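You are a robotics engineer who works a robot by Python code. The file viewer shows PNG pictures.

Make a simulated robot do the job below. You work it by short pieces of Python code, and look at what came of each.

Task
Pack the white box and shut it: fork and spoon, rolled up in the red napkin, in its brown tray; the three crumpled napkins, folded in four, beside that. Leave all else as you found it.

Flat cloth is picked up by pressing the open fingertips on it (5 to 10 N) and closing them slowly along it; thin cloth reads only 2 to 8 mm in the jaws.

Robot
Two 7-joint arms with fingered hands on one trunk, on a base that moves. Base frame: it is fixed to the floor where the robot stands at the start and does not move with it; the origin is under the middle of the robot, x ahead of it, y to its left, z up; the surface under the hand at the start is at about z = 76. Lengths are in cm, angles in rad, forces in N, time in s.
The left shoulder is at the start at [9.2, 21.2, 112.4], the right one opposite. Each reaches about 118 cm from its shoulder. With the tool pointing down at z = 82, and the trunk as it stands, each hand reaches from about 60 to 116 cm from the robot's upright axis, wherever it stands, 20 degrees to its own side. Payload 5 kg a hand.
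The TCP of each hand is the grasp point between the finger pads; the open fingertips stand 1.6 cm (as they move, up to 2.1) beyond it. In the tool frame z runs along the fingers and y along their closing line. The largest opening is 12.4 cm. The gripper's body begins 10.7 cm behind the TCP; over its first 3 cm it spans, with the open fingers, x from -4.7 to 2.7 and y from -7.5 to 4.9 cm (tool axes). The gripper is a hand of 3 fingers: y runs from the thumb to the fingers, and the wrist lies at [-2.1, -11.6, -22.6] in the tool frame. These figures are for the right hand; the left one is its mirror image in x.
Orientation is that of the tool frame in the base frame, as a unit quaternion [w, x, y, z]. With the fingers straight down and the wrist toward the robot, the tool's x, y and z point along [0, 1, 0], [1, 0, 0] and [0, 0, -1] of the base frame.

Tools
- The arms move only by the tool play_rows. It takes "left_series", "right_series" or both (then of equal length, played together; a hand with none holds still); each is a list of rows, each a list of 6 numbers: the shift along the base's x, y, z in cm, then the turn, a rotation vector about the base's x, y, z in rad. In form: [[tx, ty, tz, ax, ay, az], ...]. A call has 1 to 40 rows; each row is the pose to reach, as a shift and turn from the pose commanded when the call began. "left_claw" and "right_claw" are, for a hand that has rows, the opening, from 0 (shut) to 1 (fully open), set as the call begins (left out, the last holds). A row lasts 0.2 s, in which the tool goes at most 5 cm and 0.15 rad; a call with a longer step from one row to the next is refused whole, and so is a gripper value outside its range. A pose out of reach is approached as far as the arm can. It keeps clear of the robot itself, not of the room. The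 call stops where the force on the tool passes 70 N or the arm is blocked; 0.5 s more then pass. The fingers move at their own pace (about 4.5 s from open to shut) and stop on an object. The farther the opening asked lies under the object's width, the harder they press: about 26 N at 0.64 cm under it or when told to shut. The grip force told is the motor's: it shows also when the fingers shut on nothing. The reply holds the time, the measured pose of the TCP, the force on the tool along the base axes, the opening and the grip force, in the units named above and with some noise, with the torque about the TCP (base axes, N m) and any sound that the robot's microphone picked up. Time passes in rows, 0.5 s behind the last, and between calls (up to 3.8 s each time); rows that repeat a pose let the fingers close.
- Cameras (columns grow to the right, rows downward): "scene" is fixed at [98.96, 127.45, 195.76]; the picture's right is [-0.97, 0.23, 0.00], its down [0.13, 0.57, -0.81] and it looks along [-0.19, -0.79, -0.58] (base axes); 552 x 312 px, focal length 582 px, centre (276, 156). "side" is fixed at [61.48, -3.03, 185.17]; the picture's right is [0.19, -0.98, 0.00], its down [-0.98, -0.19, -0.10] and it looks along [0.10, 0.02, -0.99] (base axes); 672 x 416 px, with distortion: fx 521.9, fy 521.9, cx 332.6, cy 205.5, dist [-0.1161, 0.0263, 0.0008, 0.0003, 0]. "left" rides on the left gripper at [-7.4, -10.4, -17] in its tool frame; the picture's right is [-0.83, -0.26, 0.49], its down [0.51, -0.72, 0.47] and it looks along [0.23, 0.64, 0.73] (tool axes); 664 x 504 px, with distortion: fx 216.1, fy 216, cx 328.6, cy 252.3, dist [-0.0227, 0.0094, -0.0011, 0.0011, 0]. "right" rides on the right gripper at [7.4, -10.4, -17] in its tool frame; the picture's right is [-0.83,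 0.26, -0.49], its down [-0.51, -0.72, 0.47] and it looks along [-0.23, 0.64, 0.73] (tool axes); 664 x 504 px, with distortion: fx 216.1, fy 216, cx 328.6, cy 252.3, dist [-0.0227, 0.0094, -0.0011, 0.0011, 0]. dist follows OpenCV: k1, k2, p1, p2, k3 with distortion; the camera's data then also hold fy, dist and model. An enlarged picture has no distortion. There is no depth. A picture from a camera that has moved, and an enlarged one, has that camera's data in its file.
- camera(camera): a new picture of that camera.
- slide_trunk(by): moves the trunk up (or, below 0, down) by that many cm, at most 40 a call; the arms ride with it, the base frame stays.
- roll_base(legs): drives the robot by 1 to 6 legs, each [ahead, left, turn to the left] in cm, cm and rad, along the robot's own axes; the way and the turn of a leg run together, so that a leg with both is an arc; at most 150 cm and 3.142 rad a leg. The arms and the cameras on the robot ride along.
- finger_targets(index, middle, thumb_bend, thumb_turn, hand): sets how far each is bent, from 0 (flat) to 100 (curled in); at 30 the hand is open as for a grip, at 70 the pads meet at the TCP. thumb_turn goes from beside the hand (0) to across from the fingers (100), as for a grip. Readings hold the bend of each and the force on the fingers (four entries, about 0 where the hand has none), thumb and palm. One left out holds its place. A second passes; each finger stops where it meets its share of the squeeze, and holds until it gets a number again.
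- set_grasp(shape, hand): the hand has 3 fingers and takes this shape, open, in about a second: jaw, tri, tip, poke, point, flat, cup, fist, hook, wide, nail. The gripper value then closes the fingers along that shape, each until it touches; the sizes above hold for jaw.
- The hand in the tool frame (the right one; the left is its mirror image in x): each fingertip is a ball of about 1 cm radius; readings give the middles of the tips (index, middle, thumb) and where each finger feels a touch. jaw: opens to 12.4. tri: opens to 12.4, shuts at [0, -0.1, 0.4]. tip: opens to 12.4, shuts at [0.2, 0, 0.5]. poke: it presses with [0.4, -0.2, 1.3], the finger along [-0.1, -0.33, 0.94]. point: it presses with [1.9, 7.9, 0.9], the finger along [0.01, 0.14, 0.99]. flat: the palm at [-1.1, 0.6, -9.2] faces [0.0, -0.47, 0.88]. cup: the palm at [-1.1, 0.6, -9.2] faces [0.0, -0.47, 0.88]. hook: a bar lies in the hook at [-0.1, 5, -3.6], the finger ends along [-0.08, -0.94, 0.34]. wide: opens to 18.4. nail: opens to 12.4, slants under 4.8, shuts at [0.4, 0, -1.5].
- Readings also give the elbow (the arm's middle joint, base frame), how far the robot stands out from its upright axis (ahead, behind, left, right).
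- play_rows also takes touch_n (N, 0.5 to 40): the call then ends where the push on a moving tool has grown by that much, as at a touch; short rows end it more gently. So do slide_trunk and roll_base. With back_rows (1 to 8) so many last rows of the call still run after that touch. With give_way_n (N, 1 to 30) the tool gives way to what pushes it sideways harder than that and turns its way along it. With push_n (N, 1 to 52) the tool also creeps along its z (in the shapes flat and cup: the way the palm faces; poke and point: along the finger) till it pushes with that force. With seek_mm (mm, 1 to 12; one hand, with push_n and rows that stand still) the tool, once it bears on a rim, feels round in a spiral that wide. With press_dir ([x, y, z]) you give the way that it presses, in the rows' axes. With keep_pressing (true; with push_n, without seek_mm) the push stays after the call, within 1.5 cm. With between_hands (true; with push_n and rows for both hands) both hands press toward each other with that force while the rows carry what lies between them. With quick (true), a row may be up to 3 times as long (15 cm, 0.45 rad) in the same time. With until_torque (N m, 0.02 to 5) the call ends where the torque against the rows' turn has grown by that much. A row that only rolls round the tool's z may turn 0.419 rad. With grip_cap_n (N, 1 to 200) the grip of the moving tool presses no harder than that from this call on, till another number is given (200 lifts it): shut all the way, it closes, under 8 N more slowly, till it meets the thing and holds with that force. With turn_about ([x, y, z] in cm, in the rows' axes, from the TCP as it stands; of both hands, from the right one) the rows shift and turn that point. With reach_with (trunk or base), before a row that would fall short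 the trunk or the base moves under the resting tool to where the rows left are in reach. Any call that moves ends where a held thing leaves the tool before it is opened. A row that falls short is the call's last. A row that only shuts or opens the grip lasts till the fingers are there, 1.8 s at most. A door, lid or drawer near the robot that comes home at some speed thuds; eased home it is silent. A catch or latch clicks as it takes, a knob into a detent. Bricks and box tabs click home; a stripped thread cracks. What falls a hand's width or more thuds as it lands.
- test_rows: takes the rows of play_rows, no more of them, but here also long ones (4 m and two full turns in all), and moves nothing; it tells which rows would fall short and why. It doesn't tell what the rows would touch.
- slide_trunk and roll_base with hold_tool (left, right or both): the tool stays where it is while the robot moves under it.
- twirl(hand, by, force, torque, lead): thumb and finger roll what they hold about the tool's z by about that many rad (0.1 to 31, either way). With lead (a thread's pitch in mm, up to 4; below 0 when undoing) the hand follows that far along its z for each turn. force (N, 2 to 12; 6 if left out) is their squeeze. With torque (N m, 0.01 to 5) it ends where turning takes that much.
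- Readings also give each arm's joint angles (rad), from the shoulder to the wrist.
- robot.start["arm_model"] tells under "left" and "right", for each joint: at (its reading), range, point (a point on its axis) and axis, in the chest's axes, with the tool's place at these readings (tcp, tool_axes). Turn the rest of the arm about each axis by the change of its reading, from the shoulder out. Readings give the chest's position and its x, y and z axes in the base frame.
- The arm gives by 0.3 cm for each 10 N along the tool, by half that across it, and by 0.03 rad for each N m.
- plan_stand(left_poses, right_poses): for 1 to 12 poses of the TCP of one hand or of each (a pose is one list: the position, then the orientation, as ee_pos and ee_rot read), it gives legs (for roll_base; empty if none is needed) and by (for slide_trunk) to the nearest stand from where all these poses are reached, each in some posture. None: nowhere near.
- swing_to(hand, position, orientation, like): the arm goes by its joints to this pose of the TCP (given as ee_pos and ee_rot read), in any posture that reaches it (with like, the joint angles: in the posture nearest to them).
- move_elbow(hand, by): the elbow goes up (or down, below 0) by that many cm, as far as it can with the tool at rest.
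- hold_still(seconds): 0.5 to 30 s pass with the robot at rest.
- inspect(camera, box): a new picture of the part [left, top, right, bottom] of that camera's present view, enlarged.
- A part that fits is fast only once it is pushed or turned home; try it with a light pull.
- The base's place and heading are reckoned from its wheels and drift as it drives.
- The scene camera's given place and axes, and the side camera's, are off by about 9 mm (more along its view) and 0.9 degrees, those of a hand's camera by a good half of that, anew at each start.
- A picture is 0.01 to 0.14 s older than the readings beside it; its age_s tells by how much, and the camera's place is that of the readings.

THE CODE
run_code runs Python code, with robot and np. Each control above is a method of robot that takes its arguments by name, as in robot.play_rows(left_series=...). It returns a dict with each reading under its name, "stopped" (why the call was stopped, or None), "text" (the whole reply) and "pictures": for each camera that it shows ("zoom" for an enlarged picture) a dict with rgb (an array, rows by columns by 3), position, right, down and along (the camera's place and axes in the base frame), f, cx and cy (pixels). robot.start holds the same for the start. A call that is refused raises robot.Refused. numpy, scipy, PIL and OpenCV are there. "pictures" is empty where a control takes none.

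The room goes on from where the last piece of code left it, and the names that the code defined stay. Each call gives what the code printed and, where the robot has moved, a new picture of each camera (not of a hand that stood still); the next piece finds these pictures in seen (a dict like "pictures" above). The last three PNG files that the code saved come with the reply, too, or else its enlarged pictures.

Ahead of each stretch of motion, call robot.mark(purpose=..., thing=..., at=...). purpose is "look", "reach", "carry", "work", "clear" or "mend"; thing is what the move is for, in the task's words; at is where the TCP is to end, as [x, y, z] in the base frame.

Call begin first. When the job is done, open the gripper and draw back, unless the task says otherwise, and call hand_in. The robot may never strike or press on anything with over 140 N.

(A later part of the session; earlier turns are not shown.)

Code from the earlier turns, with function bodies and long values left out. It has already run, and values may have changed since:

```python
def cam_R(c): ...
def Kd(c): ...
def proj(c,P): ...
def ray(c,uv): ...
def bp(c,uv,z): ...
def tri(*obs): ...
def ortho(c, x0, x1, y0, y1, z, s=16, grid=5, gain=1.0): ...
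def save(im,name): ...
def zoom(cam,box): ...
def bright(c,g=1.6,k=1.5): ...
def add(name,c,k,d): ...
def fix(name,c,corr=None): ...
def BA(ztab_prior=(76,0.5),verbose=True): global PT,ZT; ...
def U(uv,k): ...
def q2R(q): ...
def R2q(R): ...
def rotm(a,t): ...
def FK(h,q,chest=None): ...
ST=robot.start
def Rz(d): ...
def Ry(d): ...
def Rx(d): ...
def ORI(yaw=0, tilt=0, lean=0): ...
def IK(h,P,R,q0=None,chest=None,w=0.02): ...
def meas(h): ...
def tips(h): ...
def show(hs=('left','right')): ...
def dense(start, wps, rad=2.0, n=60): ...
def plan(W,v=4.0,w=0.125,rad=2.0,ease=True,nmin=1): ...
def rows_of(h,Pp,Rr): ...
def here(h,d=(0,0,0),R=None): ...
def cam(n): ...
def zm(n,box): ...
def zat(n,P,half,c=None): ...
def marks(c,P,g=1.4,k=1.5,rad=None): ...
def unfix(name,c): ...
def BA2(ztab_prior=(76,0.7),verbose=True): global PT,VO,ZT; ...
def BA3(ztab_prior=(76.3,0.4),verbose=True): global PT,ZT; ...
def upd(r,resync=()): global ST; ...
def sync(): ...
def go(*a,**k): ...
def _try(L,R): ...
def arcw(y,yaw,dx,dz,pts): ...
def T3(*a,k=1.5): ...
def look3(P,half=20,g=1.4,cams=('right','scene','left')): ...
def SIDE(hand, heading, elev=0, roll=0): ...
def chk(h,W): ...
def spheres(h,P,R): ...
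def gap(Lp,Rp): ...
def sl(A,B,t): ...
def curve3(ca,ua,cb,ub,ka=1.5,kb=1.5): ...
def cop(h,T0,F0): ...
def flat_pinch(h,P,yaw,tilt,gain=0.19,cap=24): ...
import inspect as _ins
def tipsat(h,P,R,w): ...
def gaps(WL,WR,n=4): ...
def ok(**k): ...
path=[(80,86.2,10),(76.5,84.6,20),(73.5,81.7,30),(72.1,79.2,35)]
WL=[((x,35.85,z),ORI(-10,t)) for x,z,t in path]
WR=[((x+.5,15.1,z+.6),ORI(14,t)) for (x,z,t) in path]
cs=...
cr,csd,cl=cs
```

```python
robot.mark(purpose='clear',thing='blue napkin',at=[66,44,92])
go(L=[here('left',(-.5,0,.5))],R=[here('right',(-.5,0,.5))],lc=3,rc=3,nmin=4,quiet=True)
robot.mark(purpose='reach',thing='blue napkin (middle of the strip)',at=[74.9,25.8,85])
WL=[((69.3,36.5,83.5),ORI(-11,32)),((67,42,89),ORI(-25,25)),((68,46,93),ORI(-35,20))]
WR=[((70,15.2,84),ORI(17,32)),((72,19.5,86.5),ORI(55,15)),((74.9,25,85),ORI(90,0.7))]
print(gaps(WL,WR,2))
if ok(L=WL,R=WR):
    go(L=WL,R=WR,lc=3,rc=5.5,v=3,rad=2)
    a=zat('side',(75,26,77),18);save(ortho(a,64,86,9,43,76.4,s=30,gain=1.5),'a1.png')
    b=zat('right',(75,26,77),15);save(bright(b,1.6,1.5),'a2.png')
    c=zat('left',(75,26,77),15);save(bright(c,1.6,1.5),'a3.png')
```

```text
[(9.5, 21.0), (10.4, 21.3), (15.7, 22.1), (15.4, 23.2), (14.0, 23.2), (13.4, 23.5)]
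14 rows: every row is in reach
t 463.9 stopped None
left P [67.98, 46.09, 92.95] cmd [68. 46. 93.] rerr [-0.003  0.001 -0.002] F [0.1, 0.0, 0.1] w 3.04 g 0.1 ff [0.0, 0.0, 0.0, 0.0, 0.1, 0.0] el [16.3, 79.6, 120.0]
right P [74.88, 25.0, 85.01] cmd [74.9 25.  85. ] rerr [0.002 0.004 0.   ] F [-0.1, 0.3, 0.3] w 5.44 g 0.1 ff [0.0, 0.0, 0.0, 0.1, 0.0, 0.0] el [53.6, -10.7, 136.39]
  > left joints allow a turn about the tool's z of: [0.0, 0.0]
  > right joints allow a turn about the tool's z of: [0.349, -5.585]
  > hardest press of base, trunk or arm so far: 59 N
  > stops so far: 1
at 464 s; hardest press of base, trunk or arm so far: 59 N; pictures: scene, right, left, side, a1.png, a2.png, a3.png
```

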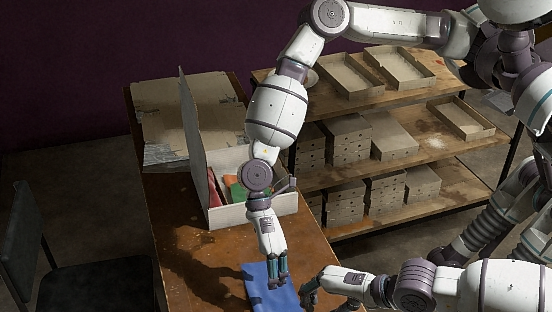

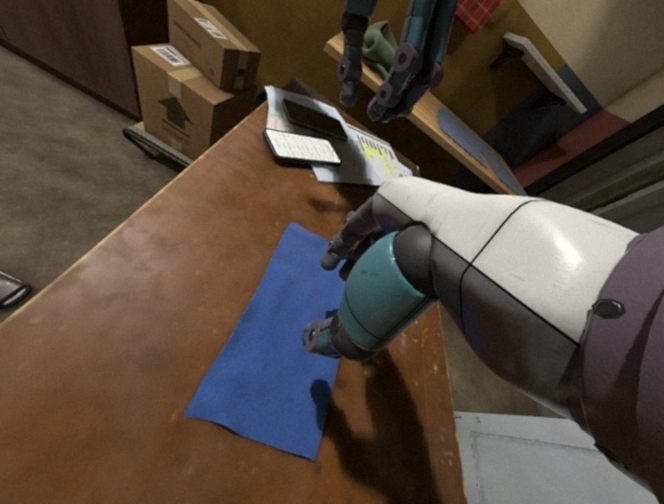

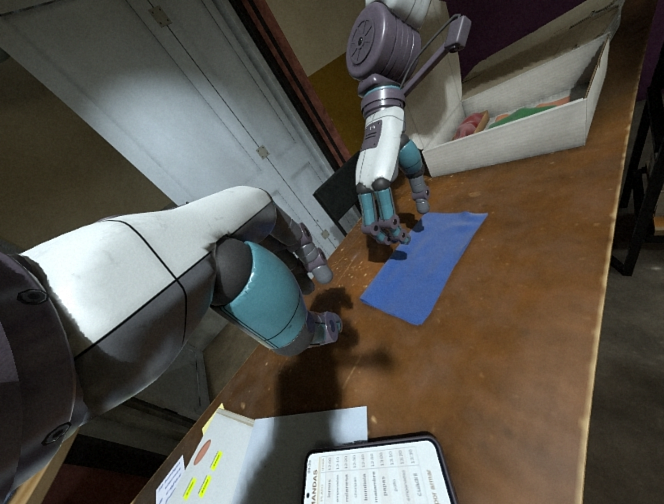

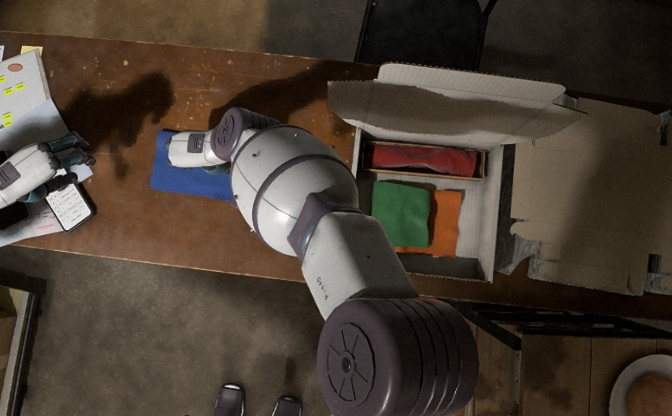

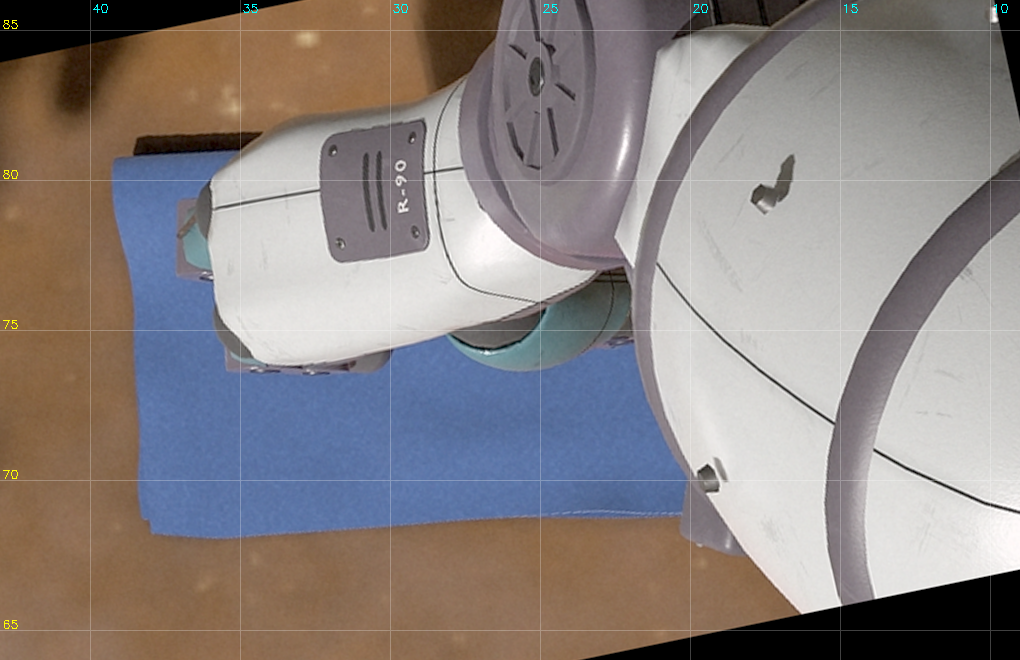

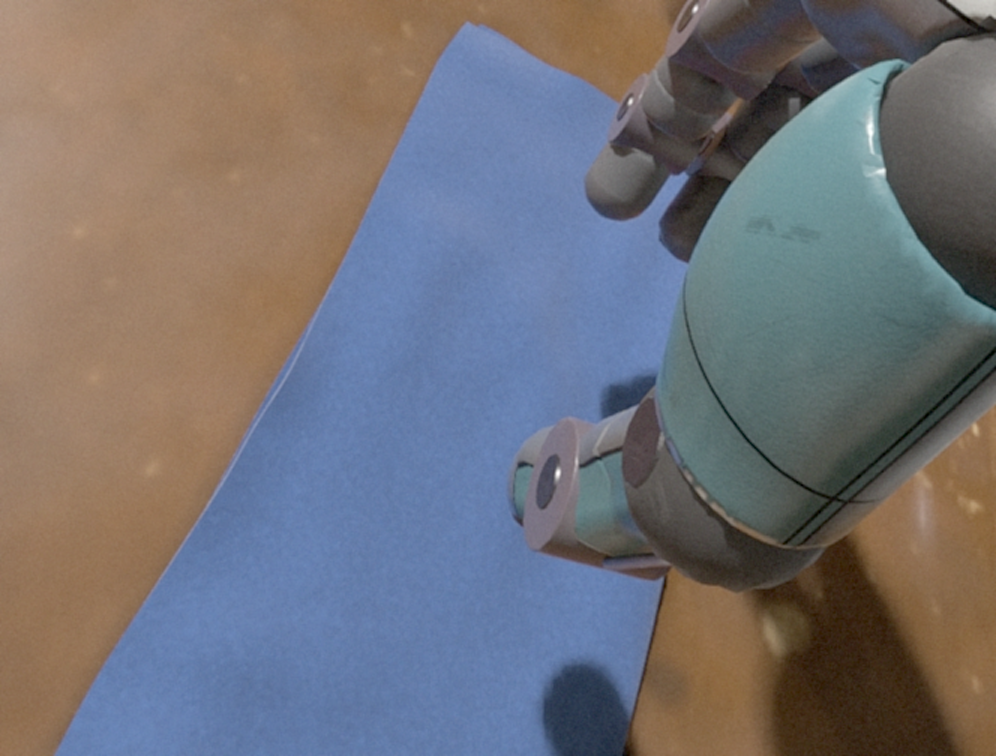

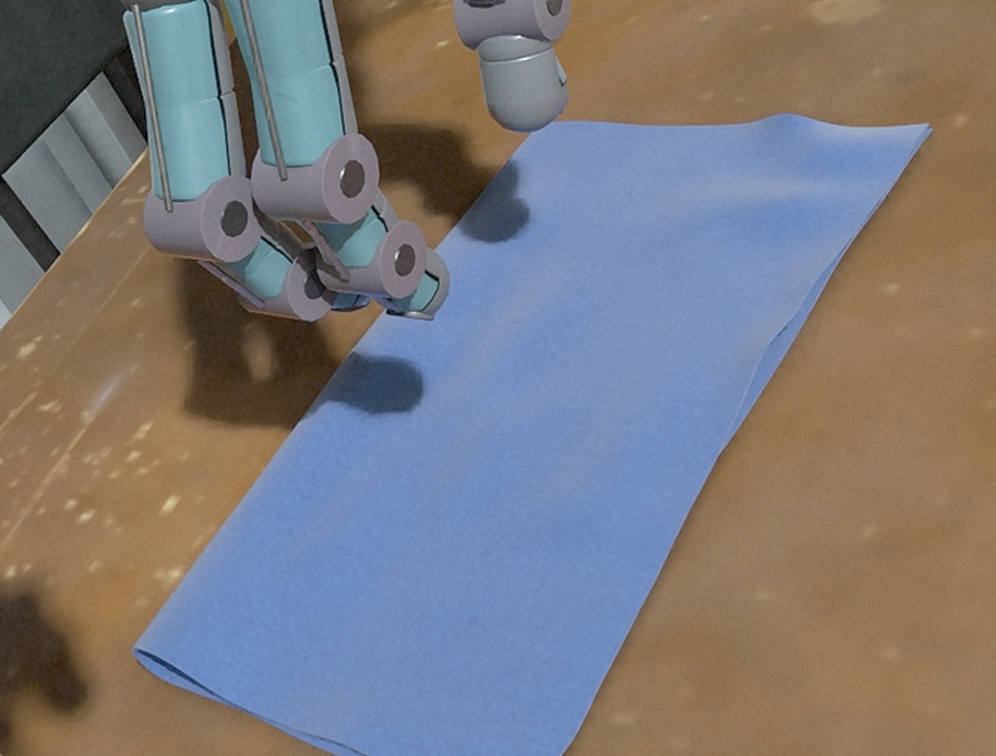

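```python
c=zat('right',(75,20,76.5),19);save(bright(c,1.6,1.5),'a1.png')
print(bp(cam('right'),[(184,416),(315,461),(291,222)],76.7).round(1))
print(ST['left_joint angles'])
robot.mark(purpose='reach',thing='blue napkin (middle of the strip)',at=[74.9,25.8,78.3])
cp=flat_pinch('right',(74.9,25.8,78.7),90,0.7);e=cp();show(['right'])
```

```text
[[69.2 13.2 76.7]
 [81.9 13.1 76.7]
 [68.6 38.1 76.7]]
[1.34, 1.403, -1.18, 1.995, 1.41, -0.37, -0.056]
F [0.3 1.1 8.7] cop toward fingers -1.0 tips z [77.75 77.73 77.91]
t 467.1 stopped None
right P [74.93, 25.81, 78.24] cmd [74.93 25.79 77.97] rerr [-0.002 -0.002 -0.   ] F [0.0, 1.2, 8.9] w 5.54 g 0.1 ff [0.0, 0.0, 0.0, 0.1, 0.0, 0.1] el [54.62, -12.92, 127.8]
  > right joints allow a turn about the tool's z of: [0.349, -5.585]
  > hardest press of base, trunk or arm so far: 59 N
  > stops so far: 1
at 467 s; hardest press of base, trunk or arm so far: 59 N; pictures: scene, right, side, a1.png
```

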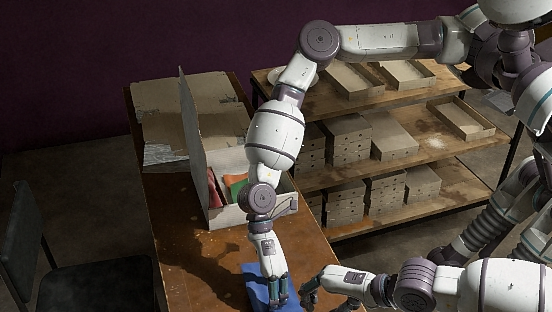

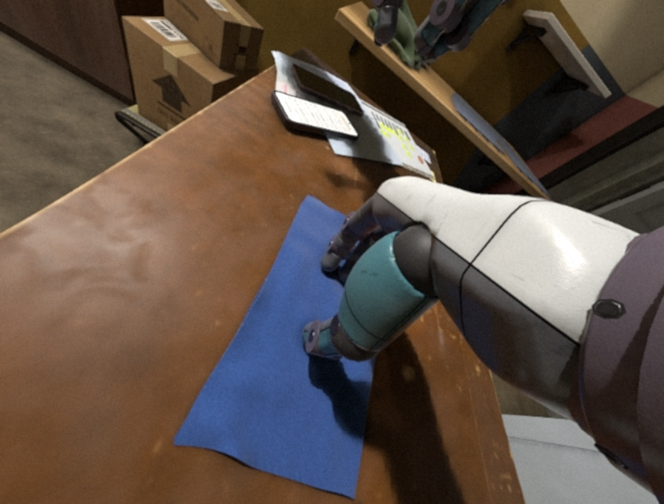

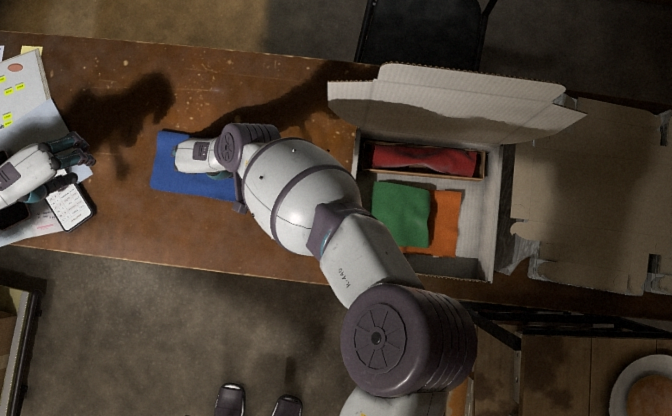

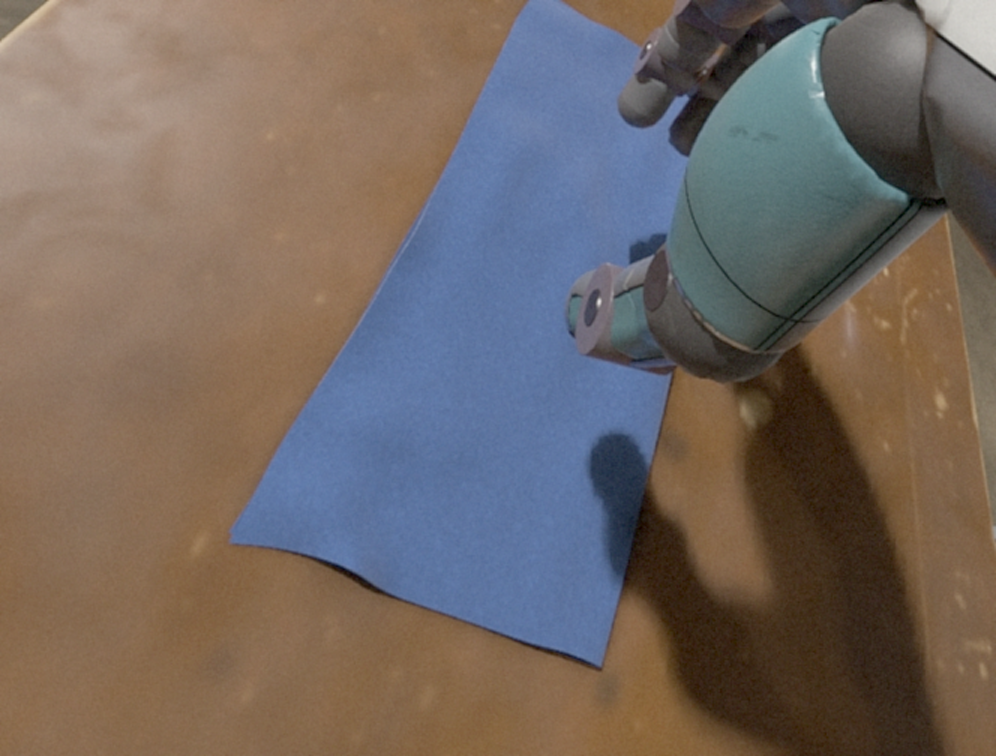

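```python
go(R=[here('right',R=ORI(90,0.7+0.19*e))],rc=0,nmin=1,hold=10,push_n=9,grip_cap_n=24)
cs=look3((75,26,78),14,1.6,cams=('right','side','left'))
```

```text
t 469.8 stopped None
right P [74.95, 25.66, 78.19] cmd [74.96 25.69 77.94] rerr [-0.003 -0.002  0.002] F [-0.5, -1.7, 8.2] w 0.03 g 23.4 ff [0.0, 0.0, 0.0, 0.0, 0.0, 0.0] el [54.61, -12.9, 127.69]
  > right joints allow a turn about the tool's z of: [0.349, -5.585]
  > hardest press of base, trunk or arm so far: 59 N
  > stops so far: 1
at 470 s; hardest press of base, trunk or arm so far: 59 N; pictures: scene, right, side, a1.png, a2.png, a3.png
```

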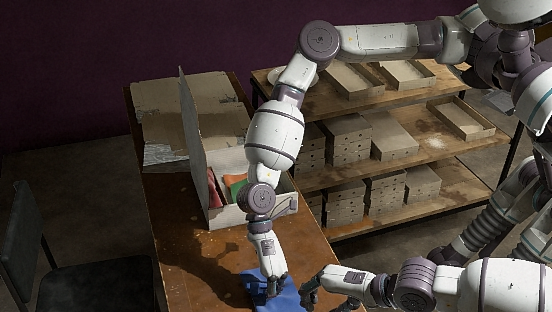

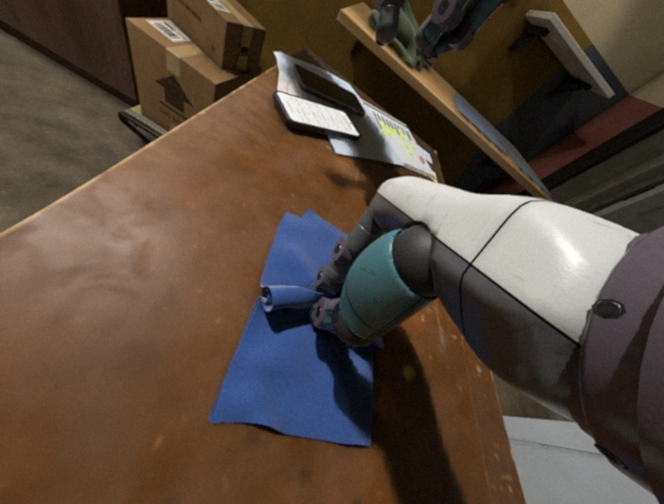

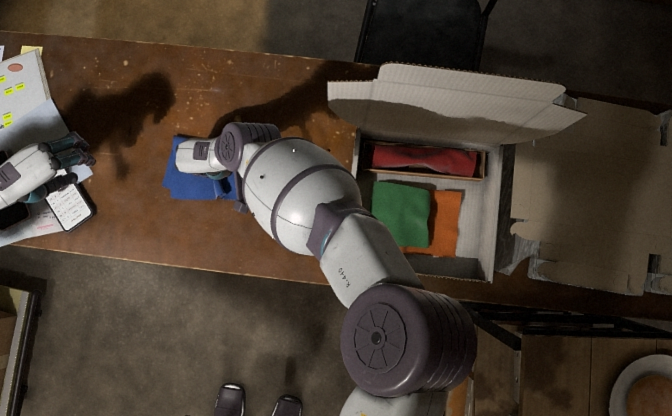

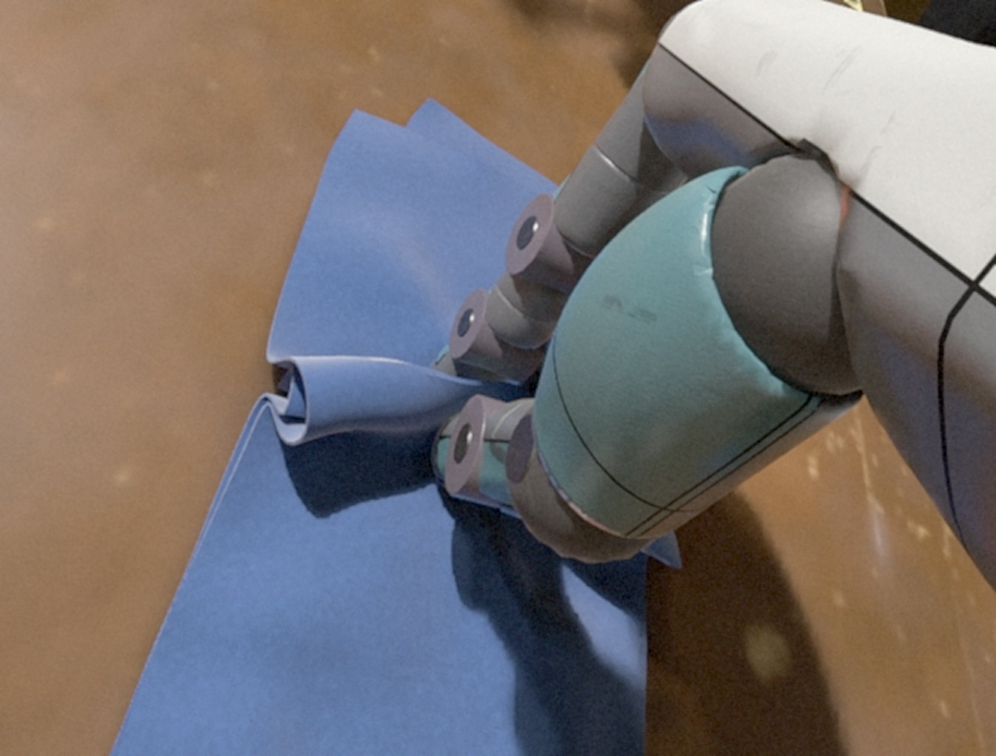

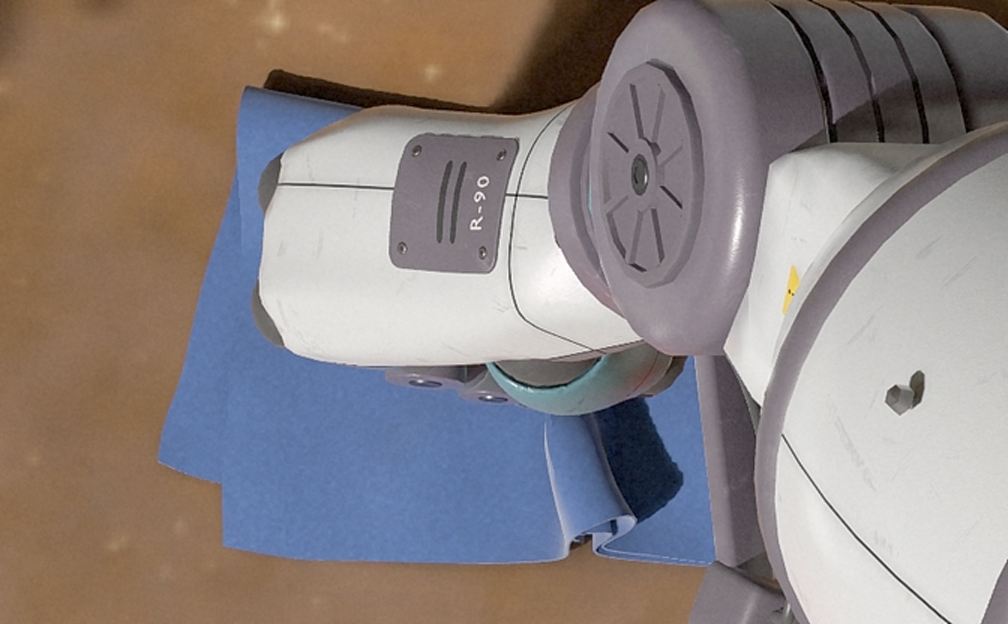

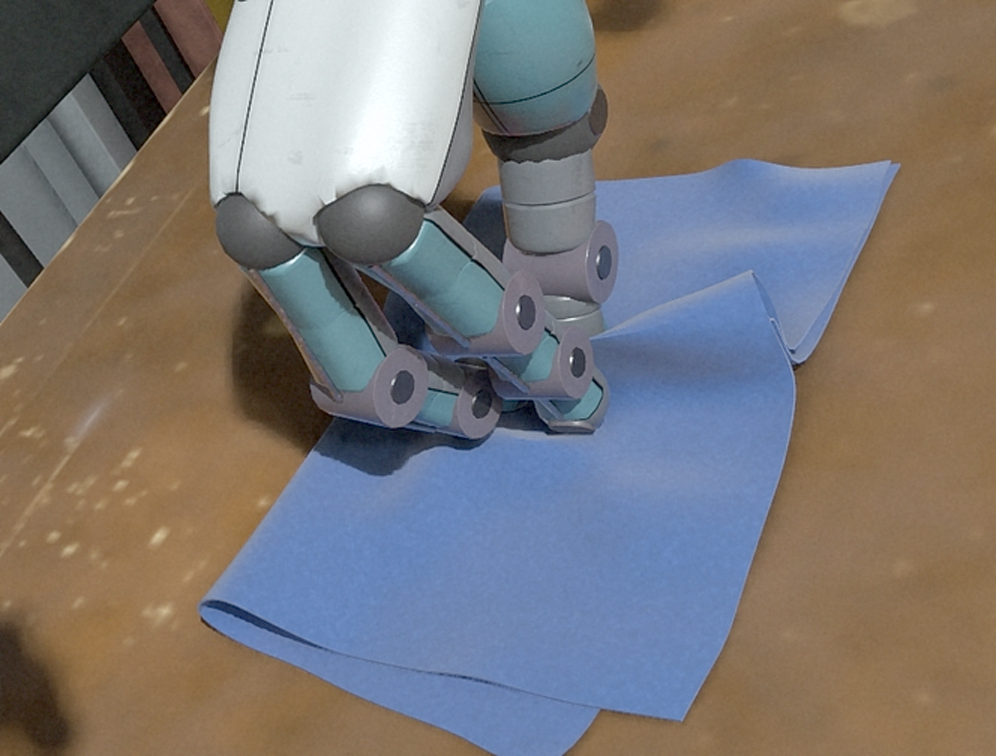

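```python
robot.mark(purpose='work',thing='blue napkin (second fold)',at=[74.9,25.7,86])
go(R=[((74.95,25.7,86),ORI(90,0.5))],v=1.6)
cs=look3((75,26,81),14,1.6,cams=('right','side','left'))
```

```text
t 472.0 stopped None
right P [74.83, 25.78, 85.88] cmd [74.95 25.7  86.  ] rerr [ 0.001 -0.002  0.002] F [-0.3, 0.2, -0.2] w 0.0 g 24.3 ff [0.0, 0.1, 0.1, 0.0, 0.0, 0.0] el [53.9, -17.6, 129.31]
  > right joints allow a turn about the tool's z of: [0.524, -5.585]
  > hardest press of base, trunk or arm so far: 59 N
  > stops so far: 1
at 472 s; hardest press of base, trunk or arm so far: 59 N; pictures: scene, right, side, a1.png, a2.png, a3.png
```

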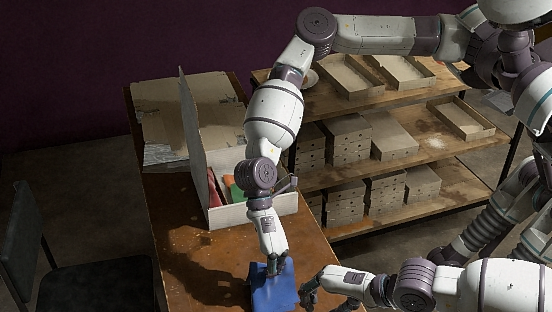

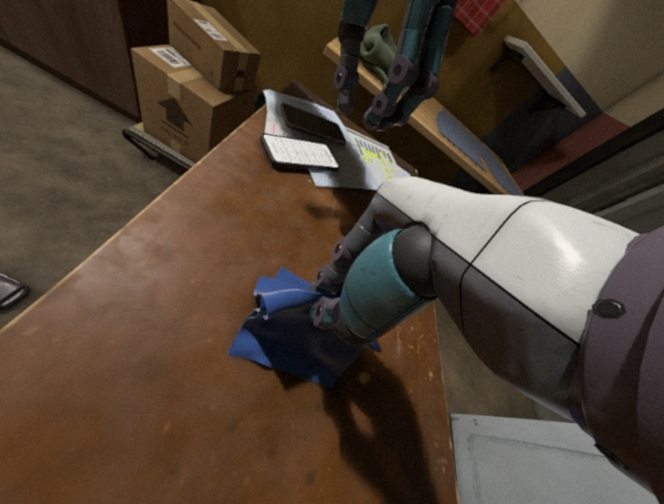

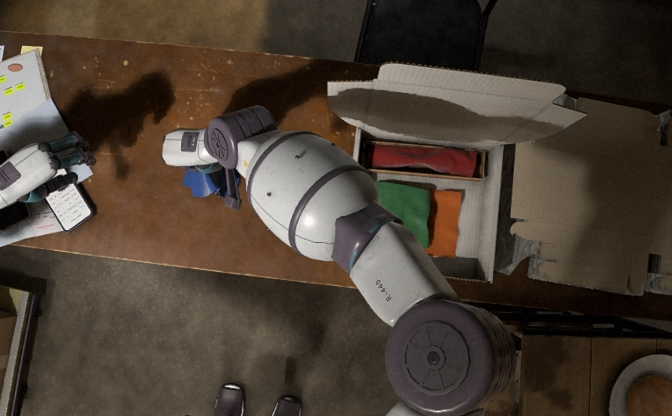

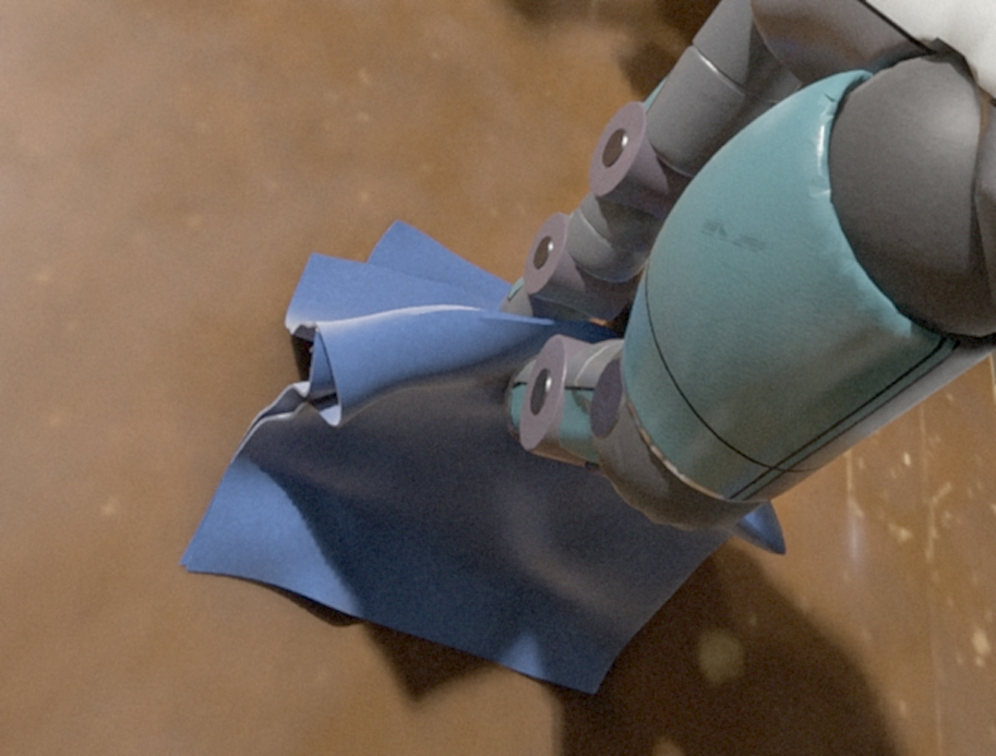

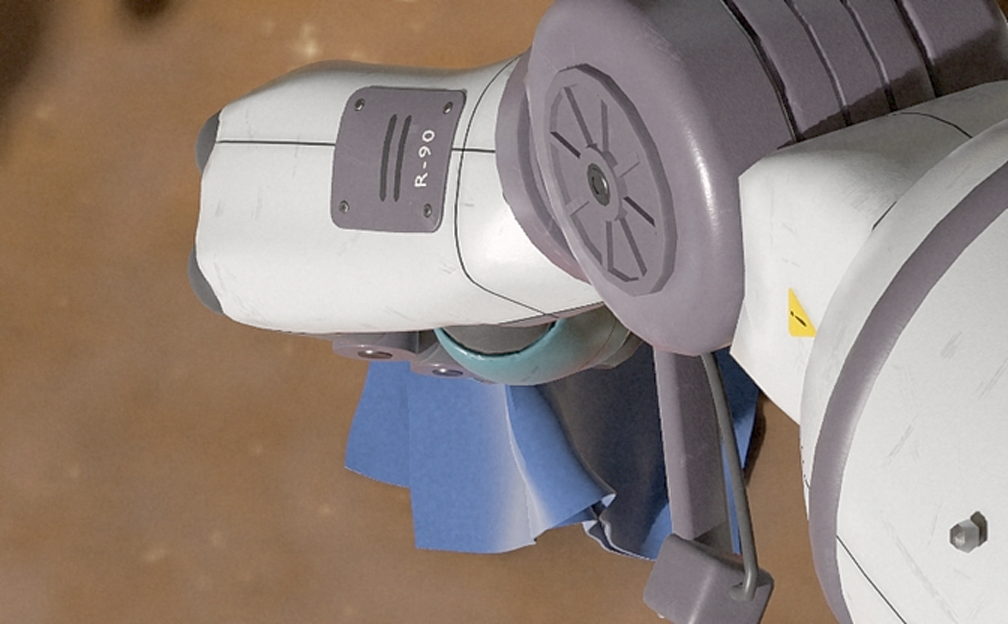

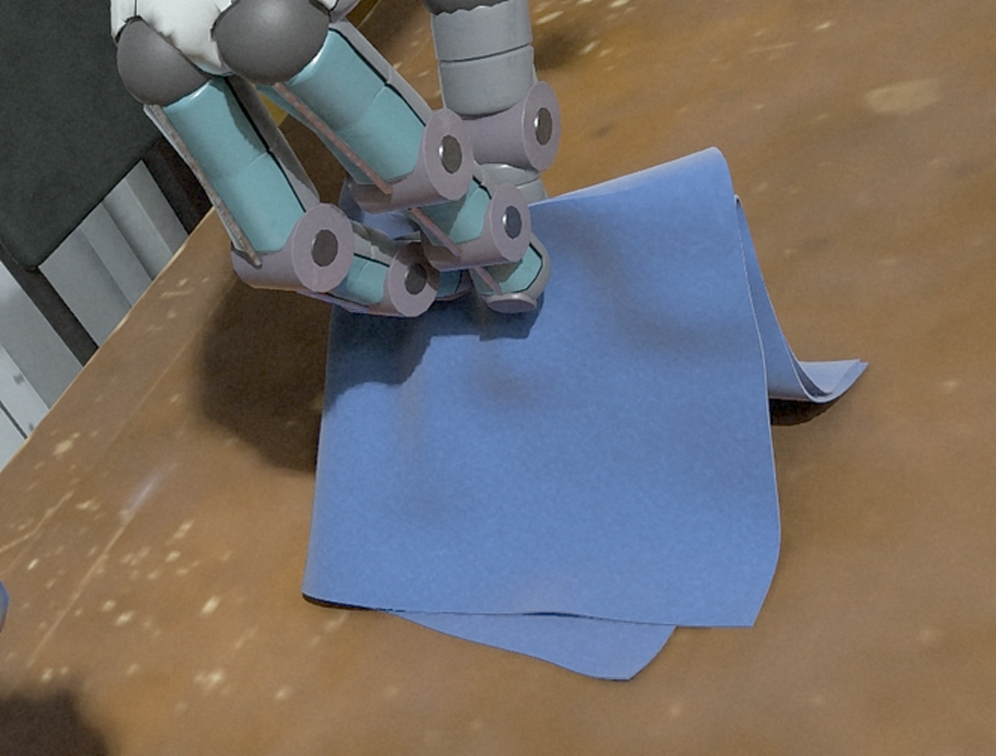

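```python
Rc=ORI(94.8,0,-10)
W=[((74.7,24.5,95),ORI(90.5,0,-2)),((74,16,100.3),ORI(92,0,-6)),((73,0,101),Rc),((72.5,-10.3,100),Rc),((72.5,-10.9,92.6),Rc)]
if ok(R=W):
    robot.mark(purpose='carry',thing='blue napkin',at=[73.3,-22.6,81.8])
    go(R=W,v=2.6,rad=4)
    cs=look3((73,-12,84),14,1.6,cams=('right','scene','side'))
```

```text
15 rows: every row is in reach
t 476.8 stopped None
right P [72.58, -10.95, 92.57] cmd [ 72.5 -10.9  92.6] rerr [0.001 0.002 0.001] F [-0.1, 0.0, 0.2] w 0.0 g 23.9 ff [0.0, 0.1, 0.1, 0.0, 0.0, 0.0] el [37.79, -45.41, 132.29]
  > right joints allow a turn about the tool's z of: [0.524, -5.236]
  > hardest press of base, trunk or arm so far: 59 N
  > stops so far: 1
at 477 s; hardest press of base, trunk or arm so far: 59 N; pictures: scene, right, side, a1.png, a2.png, a3.png
```

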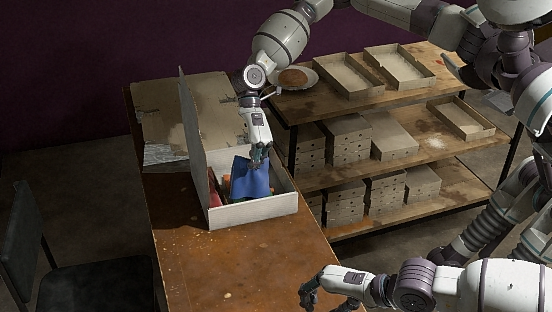

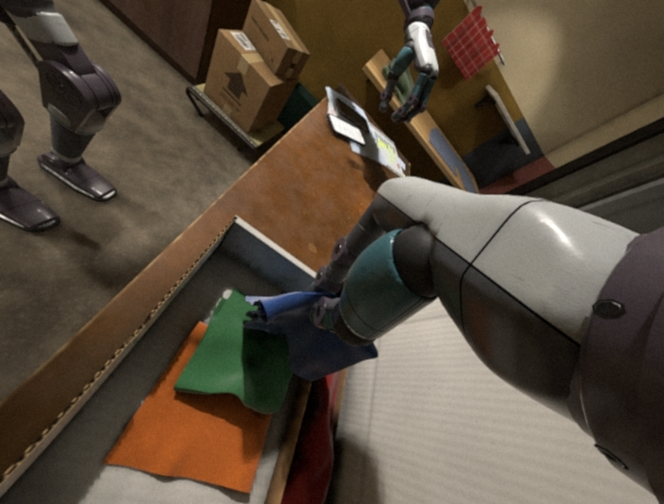

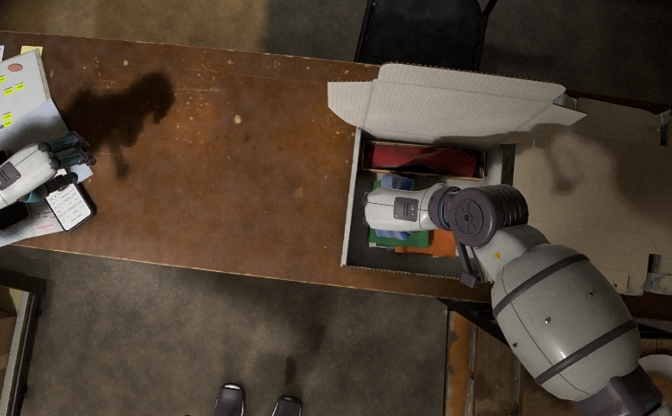

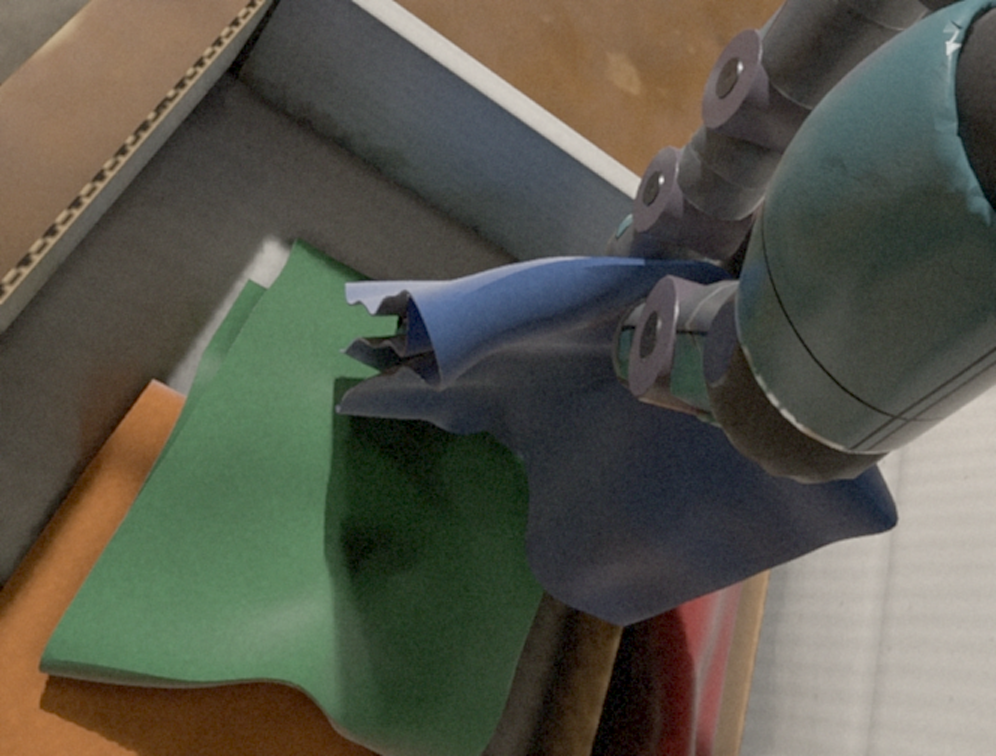

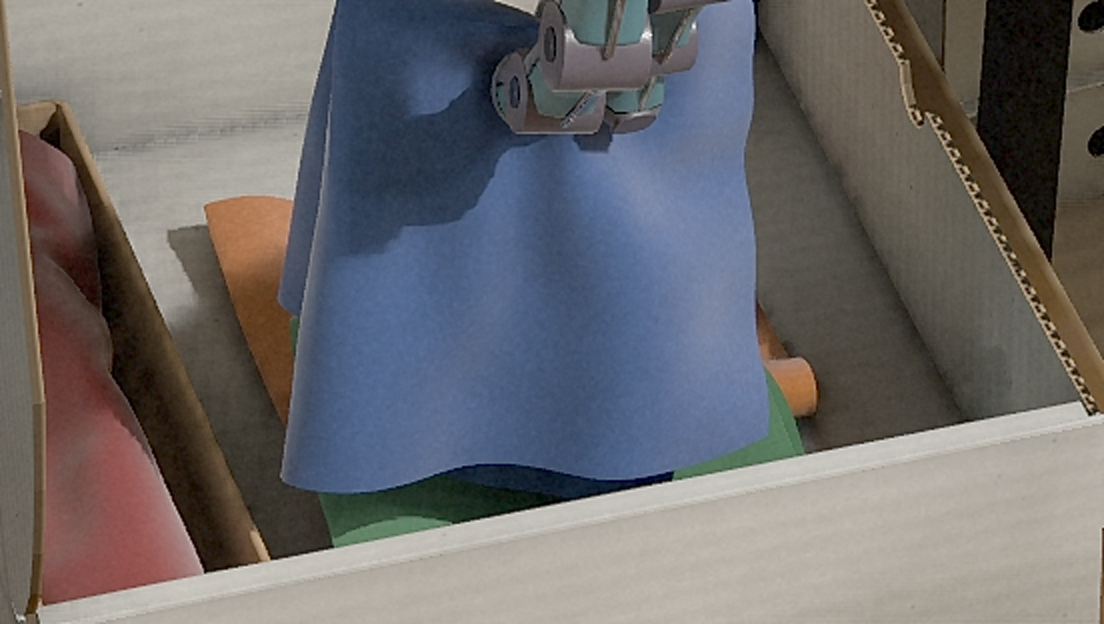

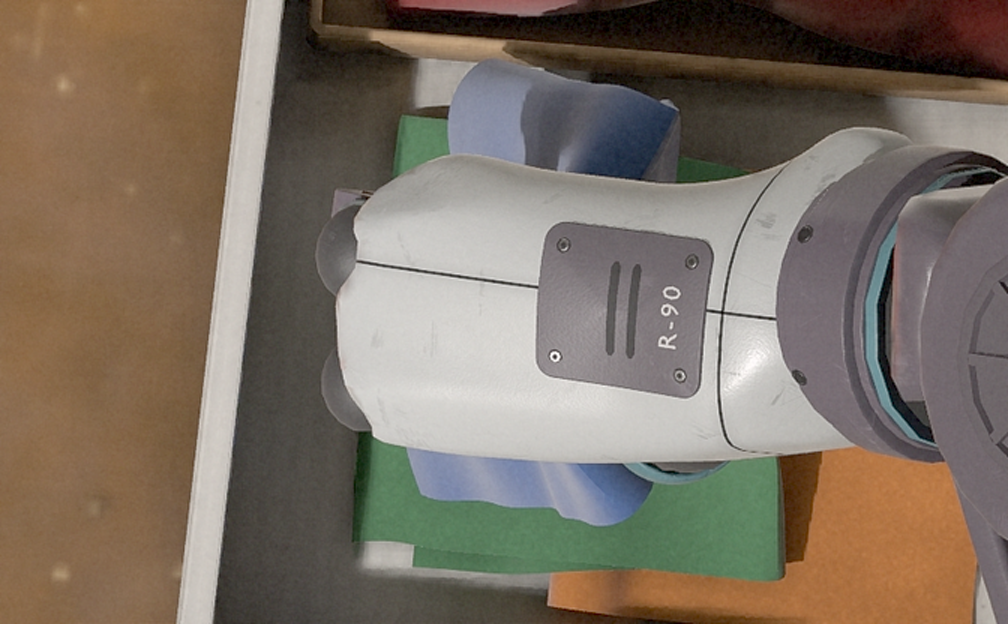

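```python
cr,csn,csd=cs
print('top flap near',tri((cr,U((346,285),1.5)),(csn,U((768,435),2)),(csd,U((420,493),1.5))))
print('lead far',tri((cr,U((622,626),1.5)),(csn,U((284,308),2)),(csd,U((672,100),1.5))))
print('top flap far',tri((csn,U((283,482),2)),(csd,U((490,60),1.5))))
print('green fold near',tri((cr,U((42,668),1.5)),(csd,U((783,577),1.5))))
print('green open near',tri((cr,U((297,240),1.5)),(csd,U((353,541),1.5))))
for z in (79,80,81): print(z,bp(cr,U([(337,411),(343,352)],1.5),z).round(1))
```

```text
top flap near (array([ 67.98, -10.93,  80.26]), [array([-7.2, -7.1]), array([-5.2, -0.8]), array([ 1.1, -4.3])])
lead far (array([ 79.91, -15.53,  83.1 ]), [array([-4.8, -6.2]), array([-7.4, -3.6]), array([-1.4,  2.2])])
top flap far (array([ 80.44, -10.41,  81.27]), [array([ 0.2, -0. ]), array([ 0.1, -0.2])])
green fold near (array([ 67.77, -21.84,  79.79]), [array([-3.2, -6.3]), array([ 3.5, -4.3])])
green open near (array([66.45, -9.51, 77.25]), [array([-4.3, -3.7]), array([ 1.9, -6. ])])
79 [[ 70.7 -13.8  79. ]
 [ 69.8 -12.3  79. ]]
80 [[ 70.4 -14.1  80. ]
 [ 69.6 -12.6  80. ]]
81 [[ 70.2 -14.4  81. ]
 [ 69.4 -12.9  81. ]]
at 477 s; hardest press of base, trunk or arm so far: 59 N; pictures: none, as the robot has not moved
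```

```python
W=[((71.9,-12.4,90.0),ORI(94.8,0,-10)),((71.9,-15.8,87.6),ORI(94.8,3,-10)),((72.2,-19.4,84.8),ORI(94.8,7,-9)),((72.4,-21.8,82.7),ORI(94.8,12,-8)),((72.5,-22.7,81.7),ORI(94.8,15,-7))]
if ok(R=W):
    go(R=W,v=1.3,rad=2)
    cs=look3((72.5,-19,79),14,1.6,cams=('right','scene','side'))
```

```text
6 rows: every row is in reach
t 480.7 stopped None
right P [72.39, -22.64, 81.77] cmd [ 72.5 -22.7  81.7] rerr [ 0.001 -0.     0.001] F [0.1, 0.3, -0.1] w 0.0 g 23.8 ff [0.0, 0.0, 0.0, 0.1, 0.0, 0.0] el [35.0, -47.9, 121.52]
  > right joints allow a turn about the tool's z of: [1.222, -5.411]
  > hardest press of base, trunk or arm so far: 59 N
  > stops so far: 1
at 482 s; hardest press of base, trunk or arm so far: 59 N; pictures: scene, right, side, a1.png, a2.png, a3.png
```

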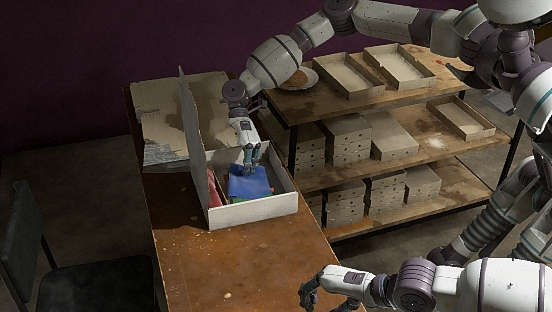

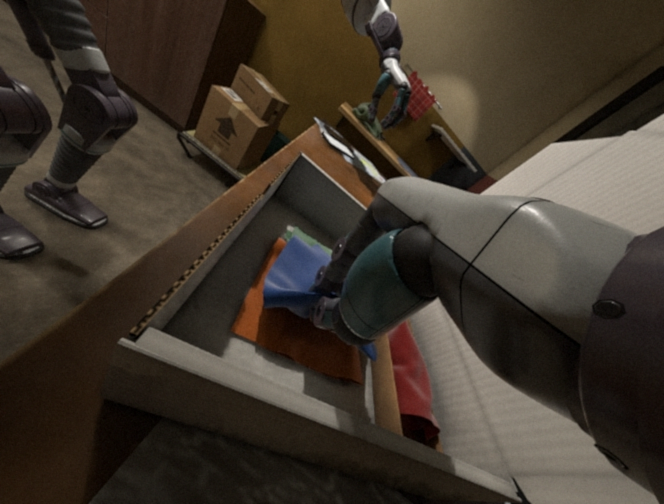

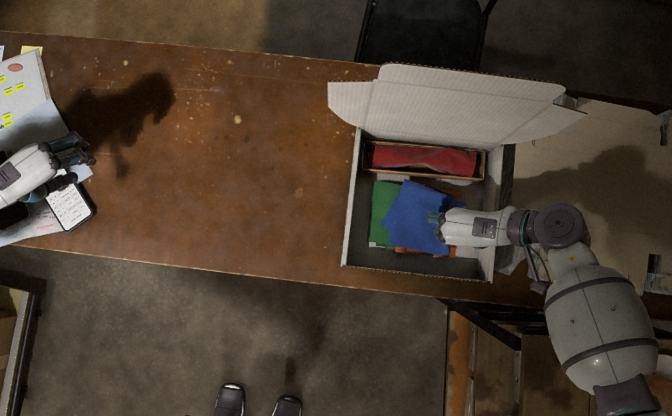

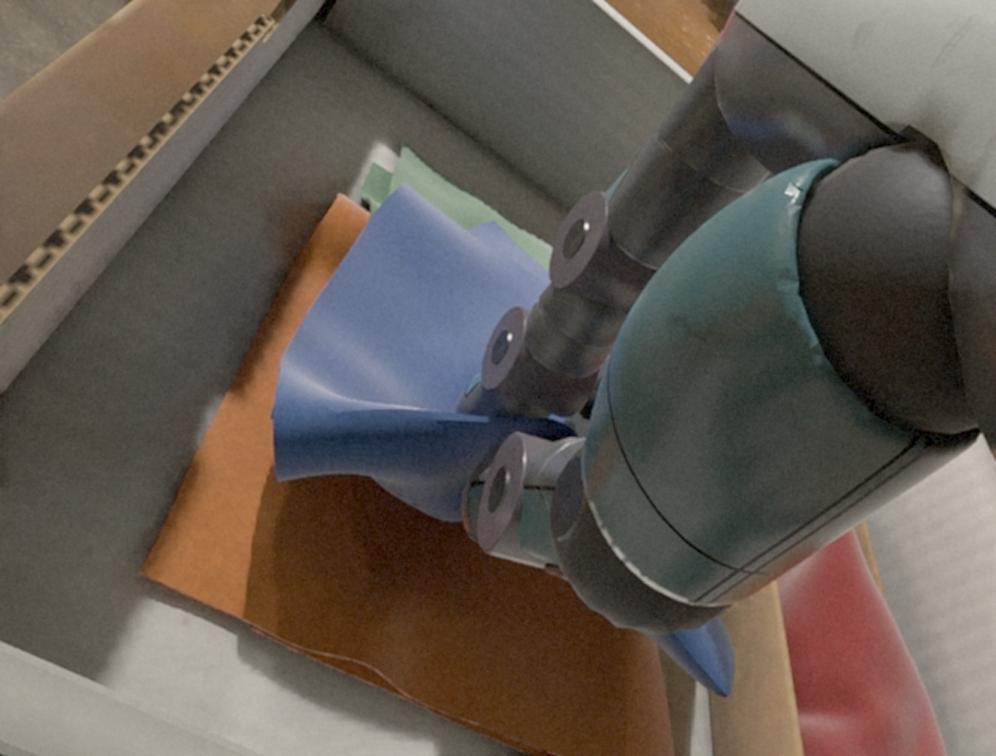

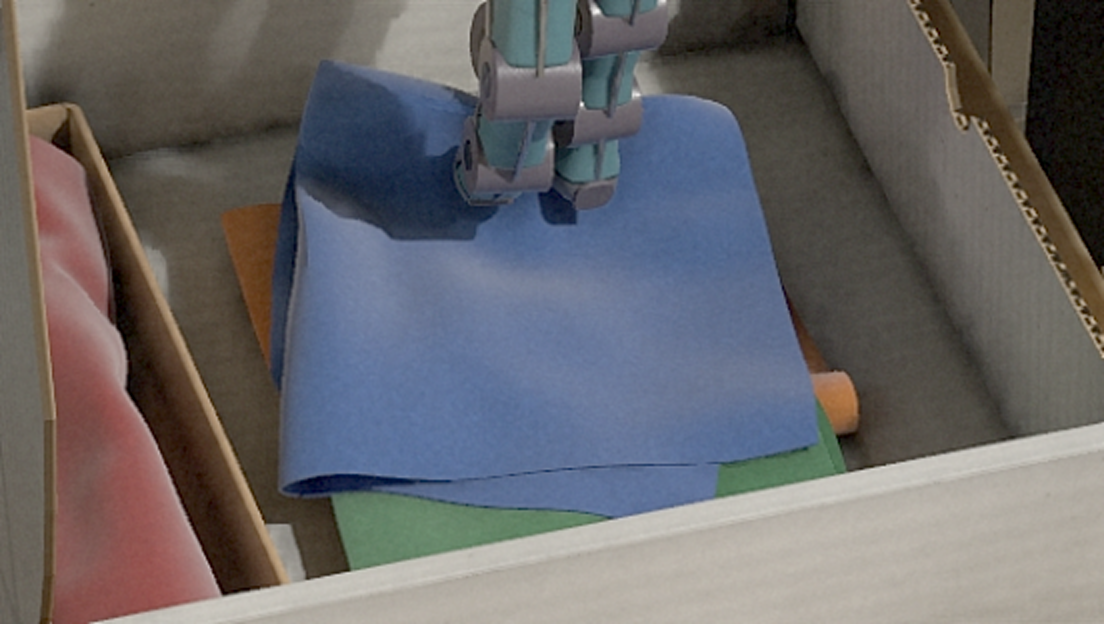

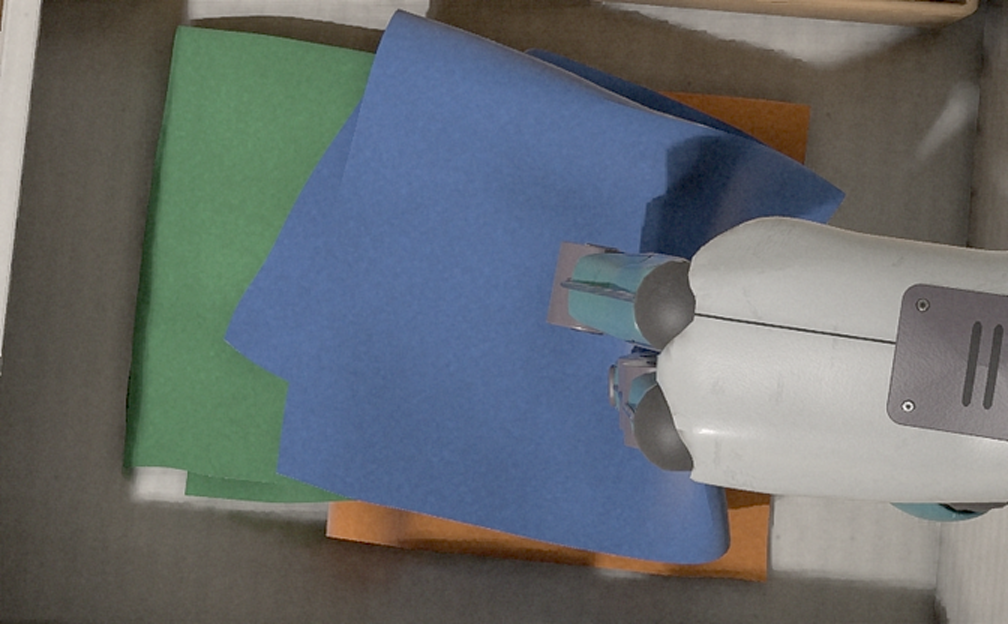

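```python
go(R=[((72.6,-24.0,80.7),ORI(96.5,11,-6))],v=0.6)
cs=look3((72.5,-20,79),12,1.6,cams=('right','scene','side'))
```

```text
t 487.5 stopped None
right P [72.7, -24.06, 80.68] cmd [ 72.6 -24.   80.7] rerr [ 0.003  0.003 -0.   ] F [-0.1, 0.3, 0.1] w 0.0 g 24.0 ff [0.1, 0.0, 0.0, 0.1, 0.1, 0.0] el [36.1, -47.2, 121.79]
  > right joints allow a turn about the tool's z of: [1.222, -4.887]
  > hardest press of base, trunk or arm so far: 59 N
  > stops so far: 1
at 488 s; hardest press of base, trunk or arm so far: 59 N; pictures: scene, right, side, a1.png, a2.png, a3.png
```

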